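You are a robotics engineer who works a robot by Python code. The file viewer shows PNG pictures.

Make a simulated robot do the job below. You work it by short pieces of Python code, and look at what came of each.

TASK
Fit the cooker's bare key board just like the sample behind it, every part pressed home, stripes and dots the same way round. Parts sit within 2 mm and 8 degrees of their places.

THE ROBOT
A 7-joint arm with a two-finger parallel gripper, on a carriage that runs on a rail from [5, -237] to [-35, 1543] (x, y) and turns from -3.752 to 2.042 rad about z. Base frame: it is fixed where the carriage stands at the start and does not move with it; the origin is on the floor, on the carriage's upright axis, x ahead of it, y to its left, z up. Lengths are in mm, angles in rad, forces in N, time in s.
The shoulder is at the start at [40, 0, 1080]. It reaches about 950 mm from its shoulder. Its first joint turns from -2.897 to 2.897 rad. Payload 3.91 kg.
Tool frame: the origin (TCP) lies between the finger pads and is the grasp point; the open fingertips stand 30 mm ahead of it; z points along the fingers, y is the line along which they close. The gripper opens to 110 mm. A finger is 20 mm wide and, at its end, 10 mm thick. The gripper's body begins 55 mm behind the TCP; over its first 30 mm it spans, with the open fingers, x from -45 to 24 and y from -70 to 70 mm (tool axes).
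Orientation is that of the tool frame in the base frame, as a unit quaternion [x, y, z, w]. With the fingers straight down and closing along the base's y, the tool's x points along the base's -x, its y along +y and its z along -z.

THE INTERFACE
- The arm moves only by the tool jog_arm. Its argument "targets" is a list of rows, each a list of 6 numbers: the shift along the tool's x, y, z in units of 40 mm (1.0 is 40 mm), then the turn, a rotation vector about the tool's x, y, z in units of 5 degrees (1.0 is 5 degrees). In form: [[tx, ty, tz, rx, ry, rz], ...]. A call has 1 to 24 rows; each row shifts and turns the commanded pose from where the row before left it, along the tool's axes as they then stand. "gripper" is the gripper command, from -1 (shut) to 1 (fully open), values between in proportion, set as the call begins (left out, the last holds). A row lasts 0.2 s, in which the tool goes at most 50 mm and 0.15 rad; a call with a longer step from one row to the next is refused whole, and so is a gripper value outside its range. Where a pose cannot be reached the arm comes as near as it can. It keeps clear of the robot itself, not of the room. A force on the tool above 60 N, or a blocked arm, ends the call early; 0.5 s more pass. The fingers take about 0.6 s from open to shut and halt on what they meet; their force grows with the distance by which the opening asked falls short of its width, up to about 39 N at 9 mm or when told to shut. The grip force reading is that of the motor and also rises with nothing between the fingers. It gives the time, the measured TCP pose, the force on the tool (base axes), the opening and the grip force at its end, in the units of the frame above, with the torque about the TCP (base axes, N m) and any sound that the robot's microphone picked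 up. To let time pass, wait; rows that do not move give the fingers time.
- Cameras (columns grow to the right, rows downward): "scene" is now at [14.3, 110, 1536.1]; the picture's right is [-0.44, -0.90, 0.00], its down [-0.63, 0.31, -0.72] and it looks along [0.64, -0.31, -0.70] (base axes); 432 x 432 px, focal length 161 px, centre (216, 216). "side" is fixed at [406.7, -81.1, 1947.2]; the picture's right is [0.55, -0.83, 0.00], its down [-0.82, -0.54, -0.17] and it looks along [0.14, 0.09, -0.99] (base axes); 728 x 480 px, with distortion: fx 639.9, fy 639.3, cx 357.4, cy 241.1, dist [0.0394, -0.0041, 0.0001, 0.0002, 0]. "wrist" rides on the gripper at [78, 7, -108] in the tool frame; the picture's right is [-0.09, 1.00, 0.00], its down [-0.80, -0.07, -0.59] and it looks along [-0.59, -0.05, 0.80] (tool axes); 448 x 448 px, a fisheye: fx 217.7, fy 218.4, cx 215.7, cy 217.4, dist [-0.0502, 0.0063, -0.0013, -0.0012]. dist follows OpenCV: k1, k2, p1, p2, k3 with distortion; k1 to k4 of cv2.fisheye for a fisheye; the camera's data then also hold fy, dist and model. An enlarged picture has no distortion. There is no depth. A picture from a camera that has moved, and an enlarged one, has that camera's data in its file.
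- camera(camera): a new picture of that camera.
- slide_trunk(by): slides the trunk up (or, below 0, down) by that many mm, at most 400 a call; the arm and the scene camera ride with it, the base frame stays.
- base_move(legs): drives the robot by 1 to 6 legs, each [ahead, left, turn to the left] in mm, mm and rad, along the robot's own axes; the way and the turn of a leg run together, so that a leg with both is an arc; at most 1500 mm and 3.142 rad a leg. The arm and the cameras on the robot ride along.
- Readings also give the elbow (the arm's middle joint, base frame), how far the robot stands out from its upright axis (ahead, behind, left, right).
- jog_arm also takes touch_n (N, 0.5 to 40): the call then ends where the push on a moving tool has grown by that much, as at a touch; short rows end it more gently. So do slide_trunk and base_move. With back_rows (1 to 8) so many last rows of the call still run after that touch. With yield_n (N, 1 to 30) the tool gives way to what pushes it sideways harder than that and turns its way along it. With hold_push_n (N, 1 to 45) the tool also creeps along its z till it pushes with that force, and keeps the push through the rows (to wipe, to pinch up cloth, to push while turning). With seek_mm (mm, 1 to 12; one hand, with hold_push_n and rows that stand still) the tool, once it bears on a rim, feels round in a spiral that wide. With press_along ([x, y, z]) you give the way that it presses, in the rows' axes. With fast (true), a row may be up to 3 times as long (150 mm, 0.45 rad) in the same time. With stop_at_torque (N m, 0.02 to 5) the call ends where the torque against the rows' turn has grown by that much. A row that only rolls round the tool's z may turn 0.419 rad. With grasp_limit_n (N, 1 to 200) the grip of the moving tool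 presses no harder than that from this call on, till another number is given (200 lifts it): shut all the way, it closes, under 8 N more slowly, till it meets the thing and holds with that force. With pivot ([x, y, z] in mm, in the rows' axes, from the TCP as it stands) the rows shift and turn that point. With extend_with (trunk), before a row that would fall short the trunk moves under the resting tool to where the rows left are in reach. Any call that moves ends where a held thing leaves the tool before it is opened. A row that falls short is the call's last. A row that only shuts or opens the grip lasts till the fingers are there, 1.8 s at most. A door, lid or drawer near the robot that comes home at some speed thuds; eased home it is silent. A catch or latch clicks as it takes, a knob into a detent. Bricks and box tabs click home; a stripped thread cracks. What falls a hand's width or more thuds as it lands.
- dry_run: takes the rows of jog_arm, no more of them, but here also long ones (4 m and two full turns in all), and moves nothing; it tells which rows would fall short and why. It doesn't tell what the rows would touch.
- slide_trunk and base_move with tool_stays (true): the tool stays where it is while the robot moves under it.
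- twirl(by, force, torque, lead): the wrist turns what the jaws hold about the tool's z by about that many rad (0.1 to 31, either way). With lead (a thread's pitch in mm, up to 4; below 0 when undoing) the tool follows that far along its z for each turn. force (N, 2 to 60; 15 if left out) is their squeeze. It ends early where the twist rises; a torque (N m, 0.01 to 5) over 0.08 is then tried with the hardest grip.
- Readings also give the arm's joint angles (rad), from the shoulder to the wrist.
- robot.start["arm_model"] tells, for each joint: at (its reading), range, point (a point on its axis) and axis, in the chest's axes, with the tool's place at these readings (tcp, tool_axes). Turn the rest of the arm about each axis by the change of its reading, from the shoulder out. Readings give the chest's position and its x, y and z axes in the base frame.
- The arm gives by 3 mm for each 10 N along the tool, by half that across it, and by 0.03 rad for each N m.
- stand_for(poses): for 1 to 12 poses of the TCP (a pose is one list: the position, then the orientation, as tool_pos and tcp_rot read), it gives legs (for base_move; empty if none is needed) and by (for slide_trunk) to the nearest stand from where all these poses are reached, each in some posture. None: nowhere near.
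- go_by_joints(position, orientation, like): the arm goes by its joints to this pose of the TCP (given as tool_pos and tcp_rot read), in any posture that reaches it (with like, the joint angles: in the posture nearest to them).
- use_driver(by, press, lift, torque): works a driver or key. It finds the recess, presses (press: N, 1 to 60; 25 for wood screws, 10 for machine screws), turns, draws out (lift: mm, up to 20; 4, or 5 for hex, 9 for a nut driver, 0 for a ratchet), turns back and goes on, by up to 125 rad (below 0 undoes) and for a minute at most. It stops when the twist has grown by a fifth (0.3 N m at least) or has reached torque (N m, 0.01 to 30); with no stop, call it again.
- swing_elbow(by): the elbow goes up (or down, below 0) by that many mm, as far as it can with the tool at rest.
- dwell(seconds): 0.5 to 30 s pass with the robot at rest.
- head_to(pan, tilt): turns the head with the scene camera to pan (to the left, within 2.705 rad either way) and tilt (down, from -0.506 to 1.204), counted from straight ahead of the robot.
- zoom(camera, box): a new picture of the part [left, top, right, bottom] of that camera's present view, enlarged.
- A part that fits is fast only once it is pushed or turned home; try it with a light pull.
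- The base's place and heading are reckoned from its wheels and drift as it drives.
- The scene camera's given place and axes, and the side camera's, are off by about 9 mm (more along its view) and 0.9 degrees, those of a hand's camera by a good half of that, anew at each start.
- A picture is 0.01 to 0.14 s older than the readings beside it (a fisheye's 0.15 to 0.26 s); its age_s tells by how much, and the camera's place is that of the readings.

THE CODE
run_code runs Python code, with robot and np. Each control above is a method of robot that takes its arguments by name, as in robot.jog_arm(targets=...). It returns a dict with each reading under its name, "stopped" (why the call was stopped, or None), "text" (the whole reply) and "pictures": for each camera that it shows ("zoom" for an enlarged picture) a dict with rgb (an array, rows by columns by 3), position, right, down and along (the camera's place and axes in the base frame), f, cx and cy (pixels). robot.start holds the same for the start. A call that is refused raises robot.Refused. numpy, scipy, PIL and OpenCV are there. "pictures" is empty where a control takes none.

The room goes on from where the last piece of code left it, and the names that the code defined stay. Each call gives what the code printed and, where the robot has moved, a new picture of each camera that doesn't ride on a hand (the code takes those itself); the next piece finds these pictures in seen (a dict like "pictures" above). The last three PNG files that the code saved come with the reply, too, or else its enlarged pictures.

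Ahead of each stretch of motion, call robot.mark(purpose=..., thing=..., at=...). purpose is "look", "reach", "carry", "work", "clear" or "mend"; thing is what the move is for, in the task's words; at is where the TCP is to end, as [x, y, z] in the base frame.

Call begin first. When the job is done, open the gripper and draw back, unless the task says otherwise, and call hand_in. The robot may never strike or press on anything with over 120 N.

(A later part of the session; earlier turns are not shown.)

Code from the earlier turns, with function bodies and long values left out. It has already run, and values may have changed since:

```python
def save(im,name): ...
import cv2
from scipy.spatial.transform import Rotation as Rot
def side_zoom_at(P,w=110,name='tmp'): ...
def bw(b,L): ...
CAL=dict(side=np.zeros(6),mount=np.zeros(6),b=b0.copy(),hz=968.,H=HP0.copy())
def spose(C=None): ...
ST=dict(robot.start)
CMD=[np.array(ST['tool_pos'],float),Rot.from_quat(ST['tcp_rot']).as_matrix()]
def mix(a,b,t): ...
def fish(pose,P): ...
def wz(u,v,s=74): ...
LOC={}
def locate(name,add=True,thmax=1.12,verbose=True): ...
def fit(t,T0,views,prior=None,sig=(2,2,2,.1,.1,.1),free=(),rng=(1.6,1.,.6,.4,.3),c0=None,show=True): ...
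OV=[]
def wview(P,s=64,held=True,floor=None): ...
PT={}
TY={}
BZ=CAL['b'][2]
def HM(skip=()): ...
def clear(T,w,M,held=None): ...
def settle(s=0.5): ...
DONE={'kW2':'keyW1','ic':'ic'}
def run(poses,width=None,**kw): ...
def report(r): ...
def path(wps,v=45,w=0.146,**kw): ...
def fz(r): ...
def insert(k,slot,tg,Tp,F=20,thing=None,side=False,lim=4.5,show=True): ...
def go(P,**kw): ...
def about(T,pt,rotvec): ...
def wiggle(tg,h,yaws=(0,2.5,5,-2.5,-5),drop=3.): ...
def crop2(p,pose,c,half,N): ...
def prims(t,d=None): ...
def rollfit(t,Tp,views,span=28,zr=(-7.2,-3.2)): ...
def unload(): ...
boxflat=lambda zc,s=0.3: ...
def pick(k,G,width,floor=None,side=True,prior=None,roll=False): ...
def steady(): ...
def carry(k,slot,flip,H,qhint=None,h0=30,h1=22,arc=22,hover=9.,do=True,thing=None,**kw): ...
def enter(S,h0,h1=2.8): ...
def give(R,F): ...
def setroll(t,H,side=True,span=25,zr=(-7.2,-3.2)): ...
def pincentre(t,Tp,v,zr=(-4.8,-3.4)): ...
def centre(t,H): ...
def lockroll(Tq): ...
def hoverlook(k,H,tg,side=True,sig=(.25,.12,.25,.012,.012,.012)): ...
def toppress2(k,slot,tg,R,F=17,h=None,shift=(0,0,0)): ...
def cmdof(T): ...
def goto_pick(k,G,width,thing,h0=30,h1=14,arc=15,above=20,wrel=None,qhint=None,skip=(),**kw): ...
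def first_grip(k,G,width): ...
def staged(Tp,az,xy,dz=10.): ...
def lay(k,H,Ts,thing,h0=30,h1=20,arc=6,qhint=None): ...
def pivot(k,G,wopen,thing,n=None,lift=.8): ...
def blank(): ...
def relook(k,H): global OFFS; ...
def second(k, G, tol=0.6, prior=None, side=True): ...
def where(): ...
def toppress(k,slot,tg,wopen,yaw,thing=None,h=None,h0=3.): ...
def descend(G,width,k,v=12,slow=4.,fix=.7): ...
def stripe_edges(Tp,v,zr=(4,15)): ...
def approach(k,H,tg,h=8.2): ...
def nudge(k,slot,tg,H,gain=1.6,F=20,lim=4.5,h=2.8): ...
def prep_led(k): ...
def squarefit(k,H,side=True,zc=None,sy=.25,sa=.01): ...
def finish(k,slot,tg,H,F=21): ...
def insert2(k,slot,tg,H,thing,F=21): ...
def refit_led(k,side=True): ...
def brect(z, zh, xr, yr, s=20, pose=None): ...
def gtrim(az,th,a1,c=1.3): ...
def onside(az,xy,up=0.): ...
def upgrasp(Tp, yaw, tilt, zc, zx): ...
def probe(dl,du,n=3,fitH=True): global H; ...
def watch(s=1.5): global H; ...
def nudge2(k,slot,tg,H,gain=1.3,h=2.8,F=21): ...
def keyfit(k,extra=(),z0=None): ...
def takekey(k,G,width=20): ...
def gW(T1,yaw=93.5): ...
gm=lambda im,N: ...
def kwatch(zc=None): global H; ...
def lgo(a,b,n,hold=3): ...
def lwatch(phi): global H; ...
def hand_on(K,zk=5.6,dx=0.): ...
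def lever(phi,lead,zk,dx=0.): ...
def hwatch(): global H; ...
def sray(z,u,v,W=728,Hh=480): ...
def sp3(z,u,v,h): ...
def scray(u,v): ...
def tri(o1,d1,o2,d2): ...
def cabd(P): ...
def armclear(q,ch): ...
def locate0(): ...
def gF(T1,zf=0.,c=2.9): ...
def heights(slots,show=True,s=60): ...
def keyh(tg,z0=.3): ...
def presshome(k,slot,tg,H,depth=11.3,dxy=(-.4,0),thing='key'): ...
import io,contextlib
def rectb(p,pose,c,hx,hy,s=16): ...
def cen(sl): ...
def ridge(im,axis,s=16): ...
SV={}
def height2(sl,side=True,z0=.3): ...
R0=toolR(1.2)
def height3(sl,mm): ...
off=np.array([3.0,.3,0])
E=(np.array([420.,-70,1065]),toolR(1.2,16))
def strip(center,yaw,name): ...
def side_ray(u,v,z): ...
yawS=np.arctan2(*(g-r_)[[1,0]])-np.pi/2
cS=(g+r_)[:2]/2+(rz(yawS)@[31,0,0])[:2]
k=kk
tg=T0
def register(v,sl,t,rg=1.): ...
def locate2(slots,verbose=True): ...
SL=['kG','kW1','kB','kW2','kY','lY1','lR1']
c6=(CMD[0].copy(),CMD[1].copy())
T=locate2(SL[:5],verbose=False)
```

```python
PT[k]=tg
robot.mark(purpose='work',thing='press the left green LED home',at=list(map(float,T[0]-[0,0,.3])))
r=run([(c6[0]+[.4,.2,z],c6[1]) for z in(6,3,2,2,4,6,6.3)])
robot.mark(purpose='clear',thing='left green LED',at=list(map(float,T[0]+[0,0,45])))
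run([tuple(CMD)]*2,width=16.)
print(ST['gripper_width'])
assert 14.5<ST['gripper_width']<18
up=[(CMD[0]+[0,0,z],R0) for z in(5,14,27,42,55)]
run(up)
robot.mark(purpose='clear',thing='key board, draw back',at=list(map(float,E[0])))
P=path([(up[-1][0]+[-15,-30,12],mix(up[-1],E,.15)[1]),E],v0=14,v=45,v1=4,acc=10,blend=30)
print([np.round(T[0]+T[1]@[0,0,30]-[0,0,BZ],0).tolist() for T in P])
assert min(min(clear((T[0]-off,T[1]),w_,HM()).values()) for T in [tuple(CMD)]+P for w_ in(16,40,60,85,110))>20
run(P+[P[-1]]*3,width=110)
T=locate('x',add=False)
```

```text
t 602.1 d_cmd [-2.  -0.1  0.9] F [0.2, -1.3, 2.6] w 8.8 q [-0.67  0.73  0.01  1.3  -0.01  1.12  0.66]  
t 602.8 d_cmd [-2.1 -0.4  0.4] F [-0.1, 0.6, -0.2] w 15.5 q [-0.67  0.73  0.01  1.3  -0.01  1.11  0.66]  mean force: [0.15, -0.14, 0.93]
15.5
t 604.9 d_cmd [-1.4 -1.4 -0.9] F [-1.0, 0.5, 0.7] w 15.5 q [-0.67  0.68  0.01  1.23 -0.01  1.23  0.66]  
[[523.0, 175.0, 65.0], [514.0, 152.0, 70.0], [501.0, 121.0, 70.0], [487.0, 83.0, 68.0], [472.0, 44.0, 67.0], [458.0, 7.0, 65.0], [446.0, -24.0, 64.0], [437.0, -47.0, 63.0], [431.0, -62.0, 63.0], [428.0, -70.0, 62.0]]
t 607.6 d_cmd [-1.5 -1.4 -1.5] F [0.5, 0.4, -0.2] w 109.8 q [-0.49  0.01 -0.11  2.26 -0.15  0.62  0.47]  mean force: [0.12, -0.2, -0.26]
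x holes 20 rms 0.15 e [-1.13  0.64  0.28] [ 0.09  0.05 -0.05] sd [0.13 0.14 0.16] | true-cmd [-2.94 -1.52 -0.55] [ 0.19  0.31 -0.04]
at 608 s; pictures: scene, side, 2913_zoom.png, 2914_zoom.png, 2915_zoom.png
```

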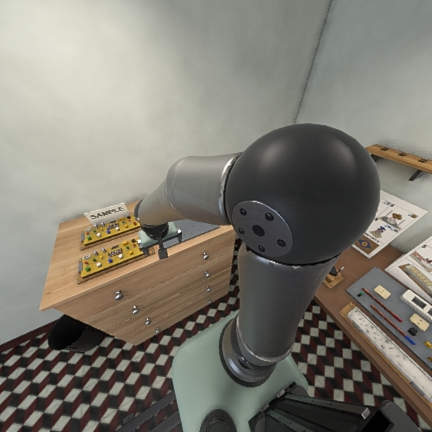

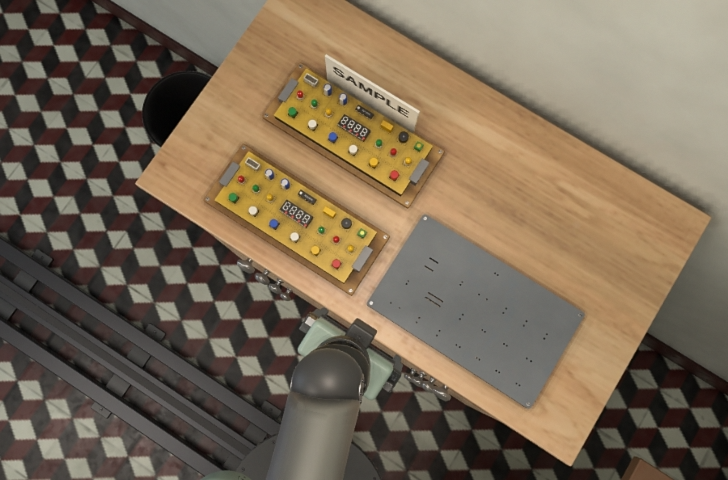

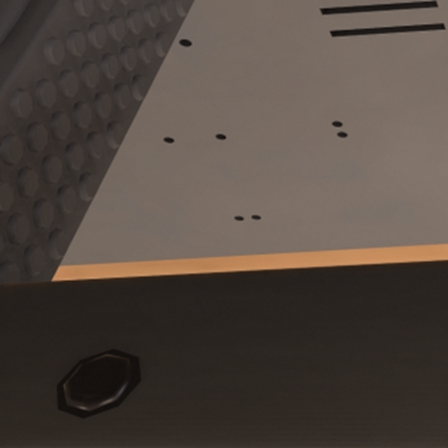

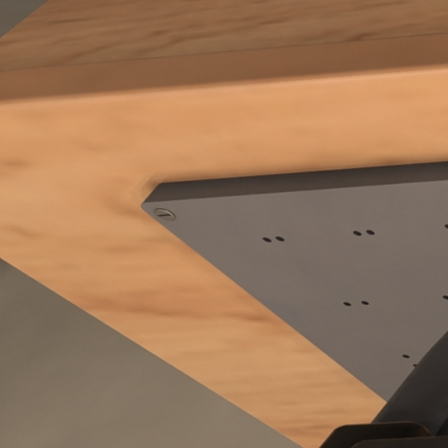

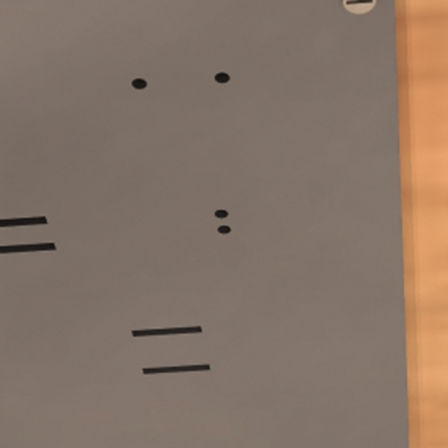

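```python
for sl in DONE: SV[sl]=side_zoom_at(bw(CAL['b'],cen(sl))[0]+[0,0,4],110)
print(len(DONE)); ov=[]
for sl in ['kG','kW1','kB','kW2','kY','kR','lR1','lG1','lY1','disp','lG2','lR2','lY2','conn','capA','capB','ic','film','buz','trim']:
    t=TY[DONE[sl]]; T0=PT[DONE[sl]]; v=wview(T0[0]+[0,0,5],48 if t in('disp','ic') else 30)
    with contextlib.redirect_stdout(io.StringIO()):
        T1=fit(t,(T0[0]+[0,0,.3],T0[1]),[v,dict(p=SV[sl],pose=spose())],sig=(.5,.5,1.5,.06,.06,.04),show=False,rng=(1.6,1.2,.8,.5,.3))
    print(sl.ljust(5),'off',(T1[0]-T0[0]).round(2),'turn',np.degrees(Rot.from_matrix(T1[1]@T0[1].T).as_rotvec()).round(1)); ov.append(cv2.resize(OV[1],(300,300)))
save(np.vstack([np.hstack(ov[i:i+5]) for i in range(0,20,5)]),'ov.png')
save(np.vstack([strip(cS,yawS,'s'),strip(CAL['b'][:2],CAL['b'][3],'b')]),'cmp.png')
uv,_=fish(LOC['pose'],PT[DONE['lG1']][0]+[0,0,6]); uv2,_=fish(LOC['pose'],PT[DONE['lG1']][0]+[0,0,6])
save(np.hstack([cv2.resize(wz(*uv[0],s_)['rgb'],(800,800),interpolation=cv2.INTER_CUBIC) for s_ in(24,50)]),'a.png')
```

```text
20
kG    off [-0.01 -0.26  0.45] turn [-1.1  0.  -0.3]
kW1   off [-0.35  0.01  0.6 ] turn [ 0.3 -0.9 -0.2]
kB    off [-0.4  -0.19  0.52] turn [-0.4  0.5  0.6]
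kW2   off [-0.05  0.01  0.62] turn [ 0.9 -0.2  0.4]
kY    off [-0.21 -0.19  0.38] turn [-0.7  0.1 -0.2]
kR    off [-0.28 -0.08 -0.01] turn [-0.2 -0.2  0.2]
lR1   off [-0.2   0.15  0.71] turn [ 2.4  0.2 -0.4]
lG1   off [-0.14 -0.39  0.58] turn [ 0.7 -0.4 -0.4]
lY1   off [-0.16  0.33  0.5 ] turn [ 2.2 -0.   0.1]
disp  off [-0.01 -0.12  0.62] turn [-0.4  0.5 -1.4]
lG2   off [-0.01 -0.21 -0.33] turn [1.7 0.2 0. ]
lR2   off [ 0.46 -0.03  0.02] turn [ 0.4 -0.5  0. ]
lY2   off [-0.1   0.19  0.35] turn [-0.3 -0.   0. ]
conn  off [-0.24 -0.22  0.44] turn [ 0.8 -1.  -0.6]
capA  off [-0.15 -0.21  0.81] turn [1.4 0.3 0.5]
capB  off [-0.02 -0.06  0.59] turn [0.6 1.1 0. ]
ic    off [ 0.39  0.22 -0.08] turn [ 0.6 -1.4 -0. ]
film  off [-0.61  0.49 -0.14] turn [0.1 2.8 0.1]
buz   off [-0.08  0.21  0.32] turn [-0.  -0.1 -0.1]
trim  off [ 0.04 -0.38 -0.22] turn [-2.6  1.1  0.7]
at 608 s; pictures: ov.png, cmp.png, a.png
```

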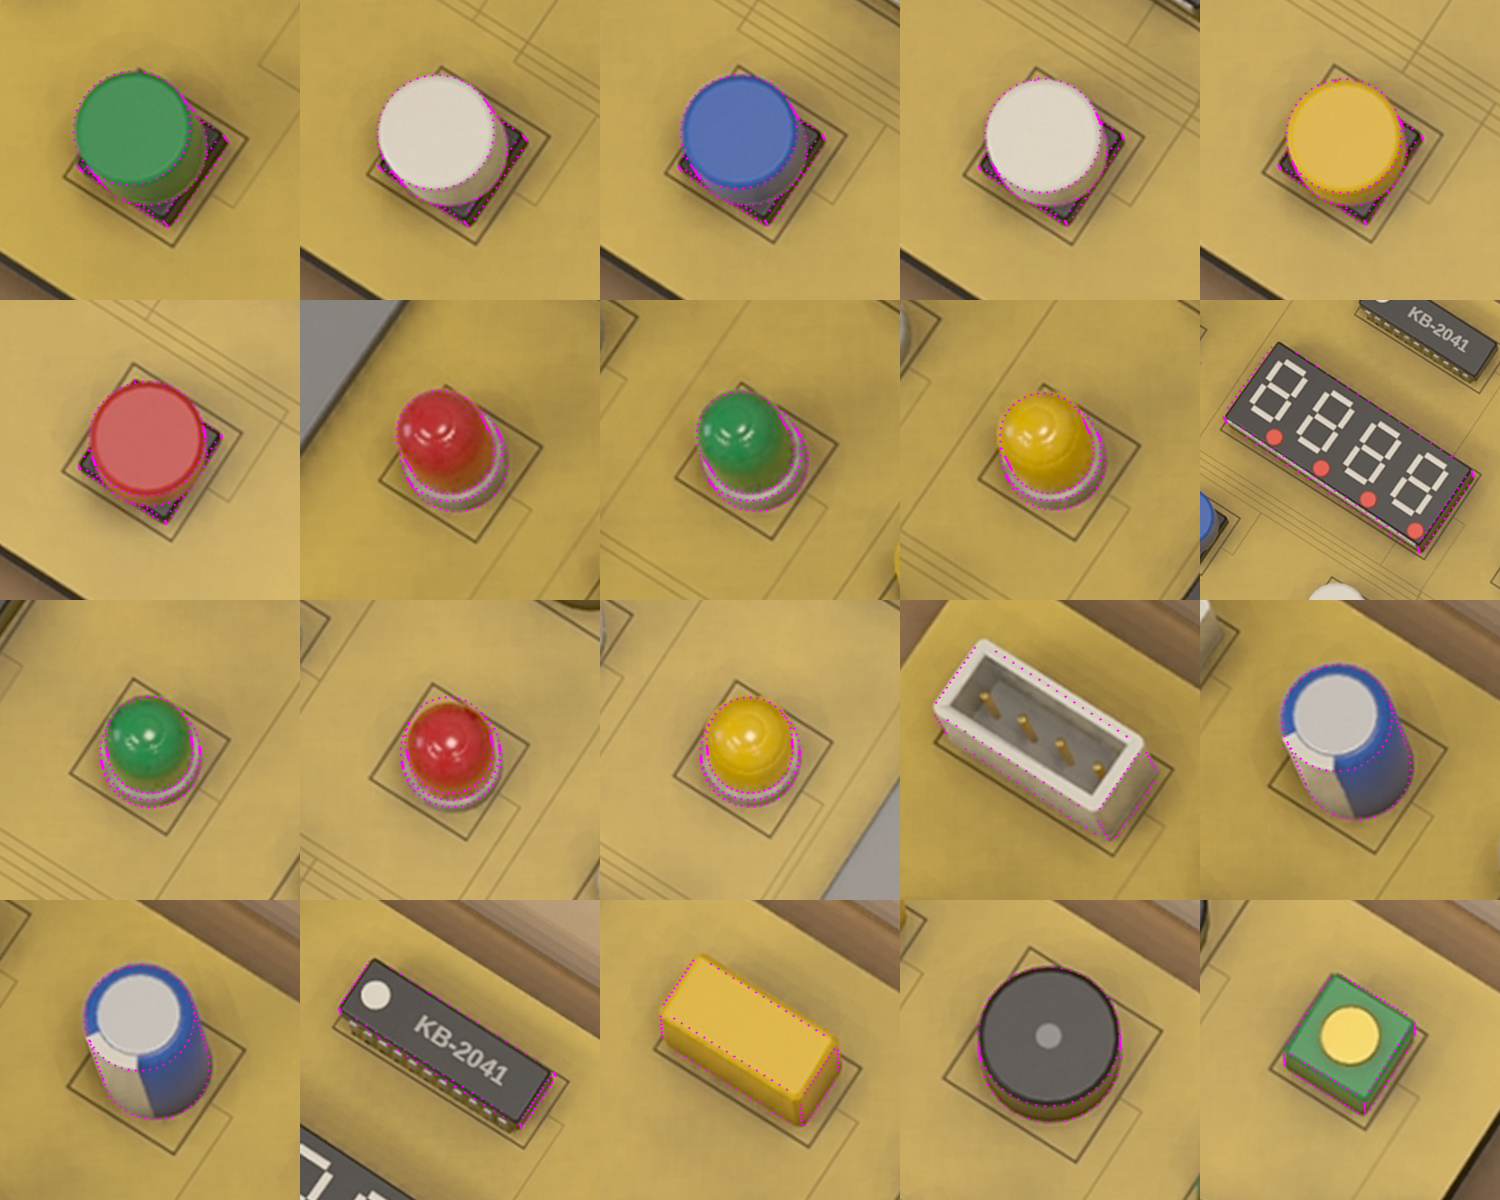

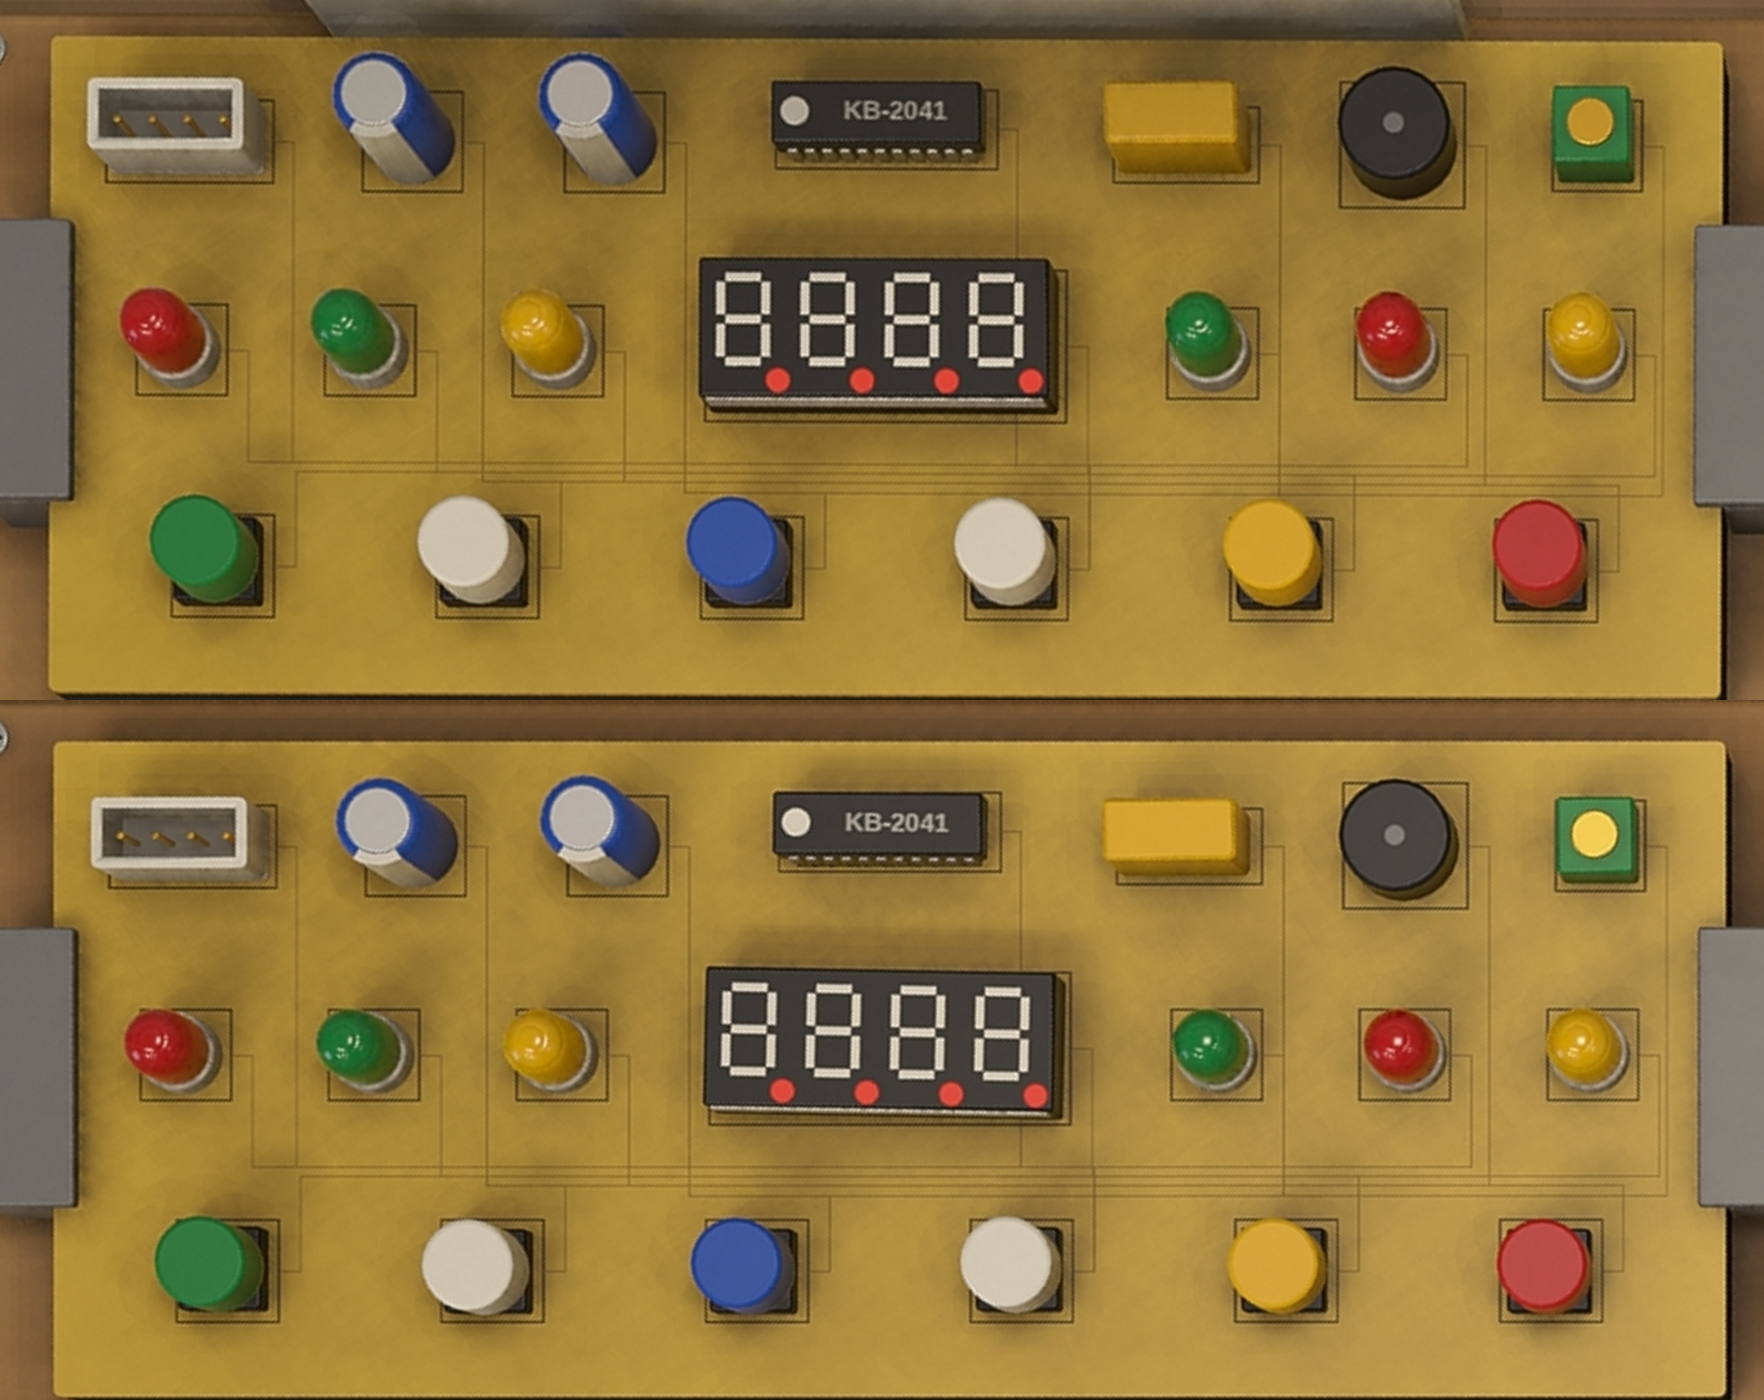

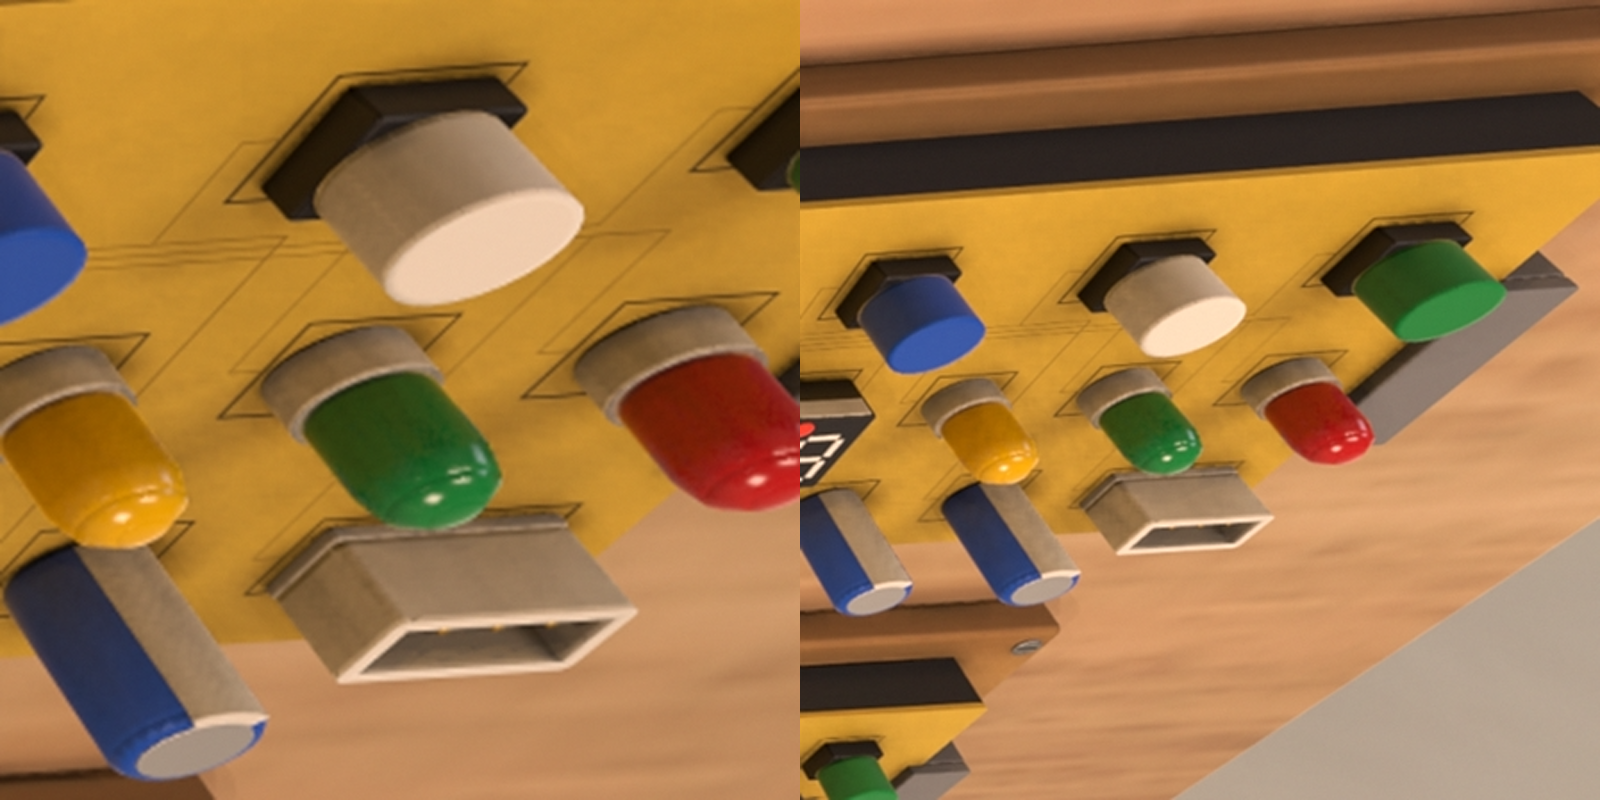

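```python
for sl in ['kG','kW1','kB','kW2','lR1','lG1','lY1','conn','capA','capB']:
    t=TY[DONE[sl]]; T0=PT[DONE[sl]]; v=wview(T0[0]+[0,0,3],26); reg=register(v,sl,t,1.8)
    with contextlib.redirect_stdout(io.StringIO()):
        T1=fit(t,(T0[0]+[0,0,.3],T0[1]),[v,dict(p=SV[sl],pose=spose())],sig=(.5,.5,1.5,.06,.06,.04),show=False,rng=(1.6,1.2,.8,.5,.3))
    print(sl.ljust(5),reg,'off',(T1[0]-T0[0]).round(2))
z=side_zoom_at(np.array([600,110,BZ]),420); save(z['rgb'],'a.png'); print(ST['gripper_width'],ST['tool_pos'])
```

```text
kG    [[0.52, 0.19], [0.88, 0.19]] off [-0.03 -0.13 -0.14]
kW1   [[0.4, 0.21], [0.58, 0.25]] off [-0.27  0.    0.1 ]
kB    [[0.44, 0.2], [0.52, 0.27]] off [-0.4  -0.15  0.17]
kW2   [[0.4, 0.2], [0.4, 0.26]] off [-0.02 -0.03  0.2 ]
lR1   [[0.6, 0.14], [0.84, 0.2]] off [-0.08  0.25  0.17]
lG1   [[0.58, 0.14], [0.72, 0.22]] off [-0.03 -0.25 -0.05]
lY1   [[0.54, 0.14], [0.64, 0.26]] off [-0.02  0.37 -0.04]
conn  [[0.66, 0.03], [0.84, 0.09]] off [-0.3  -0.24  0.15]
capA  [[0.66, 0.03], [0.72, 0.16]] off [ 0.08 -0.19  0.26]
capB  [[0.58, 0.07], [0.6, 0.24]] off [ 0.11 -0.1   0.15]
109.8 [418.5, -71.4, 1063.5]
at 608 s; pictures: a.png
```

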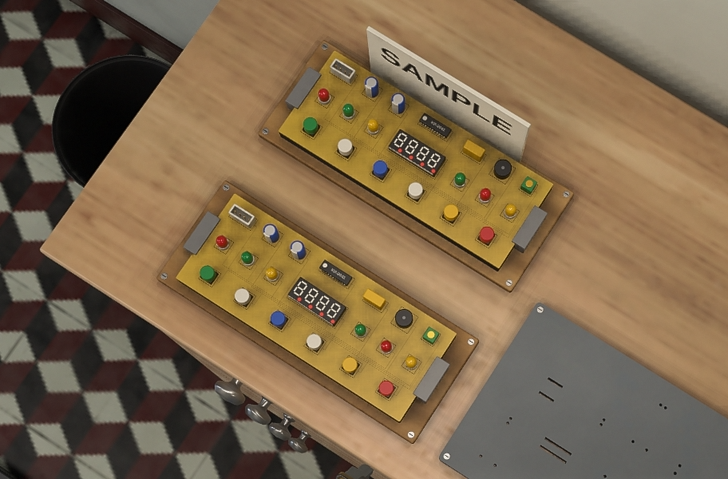

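Request:
hand_in()

```text
Handed in.
```

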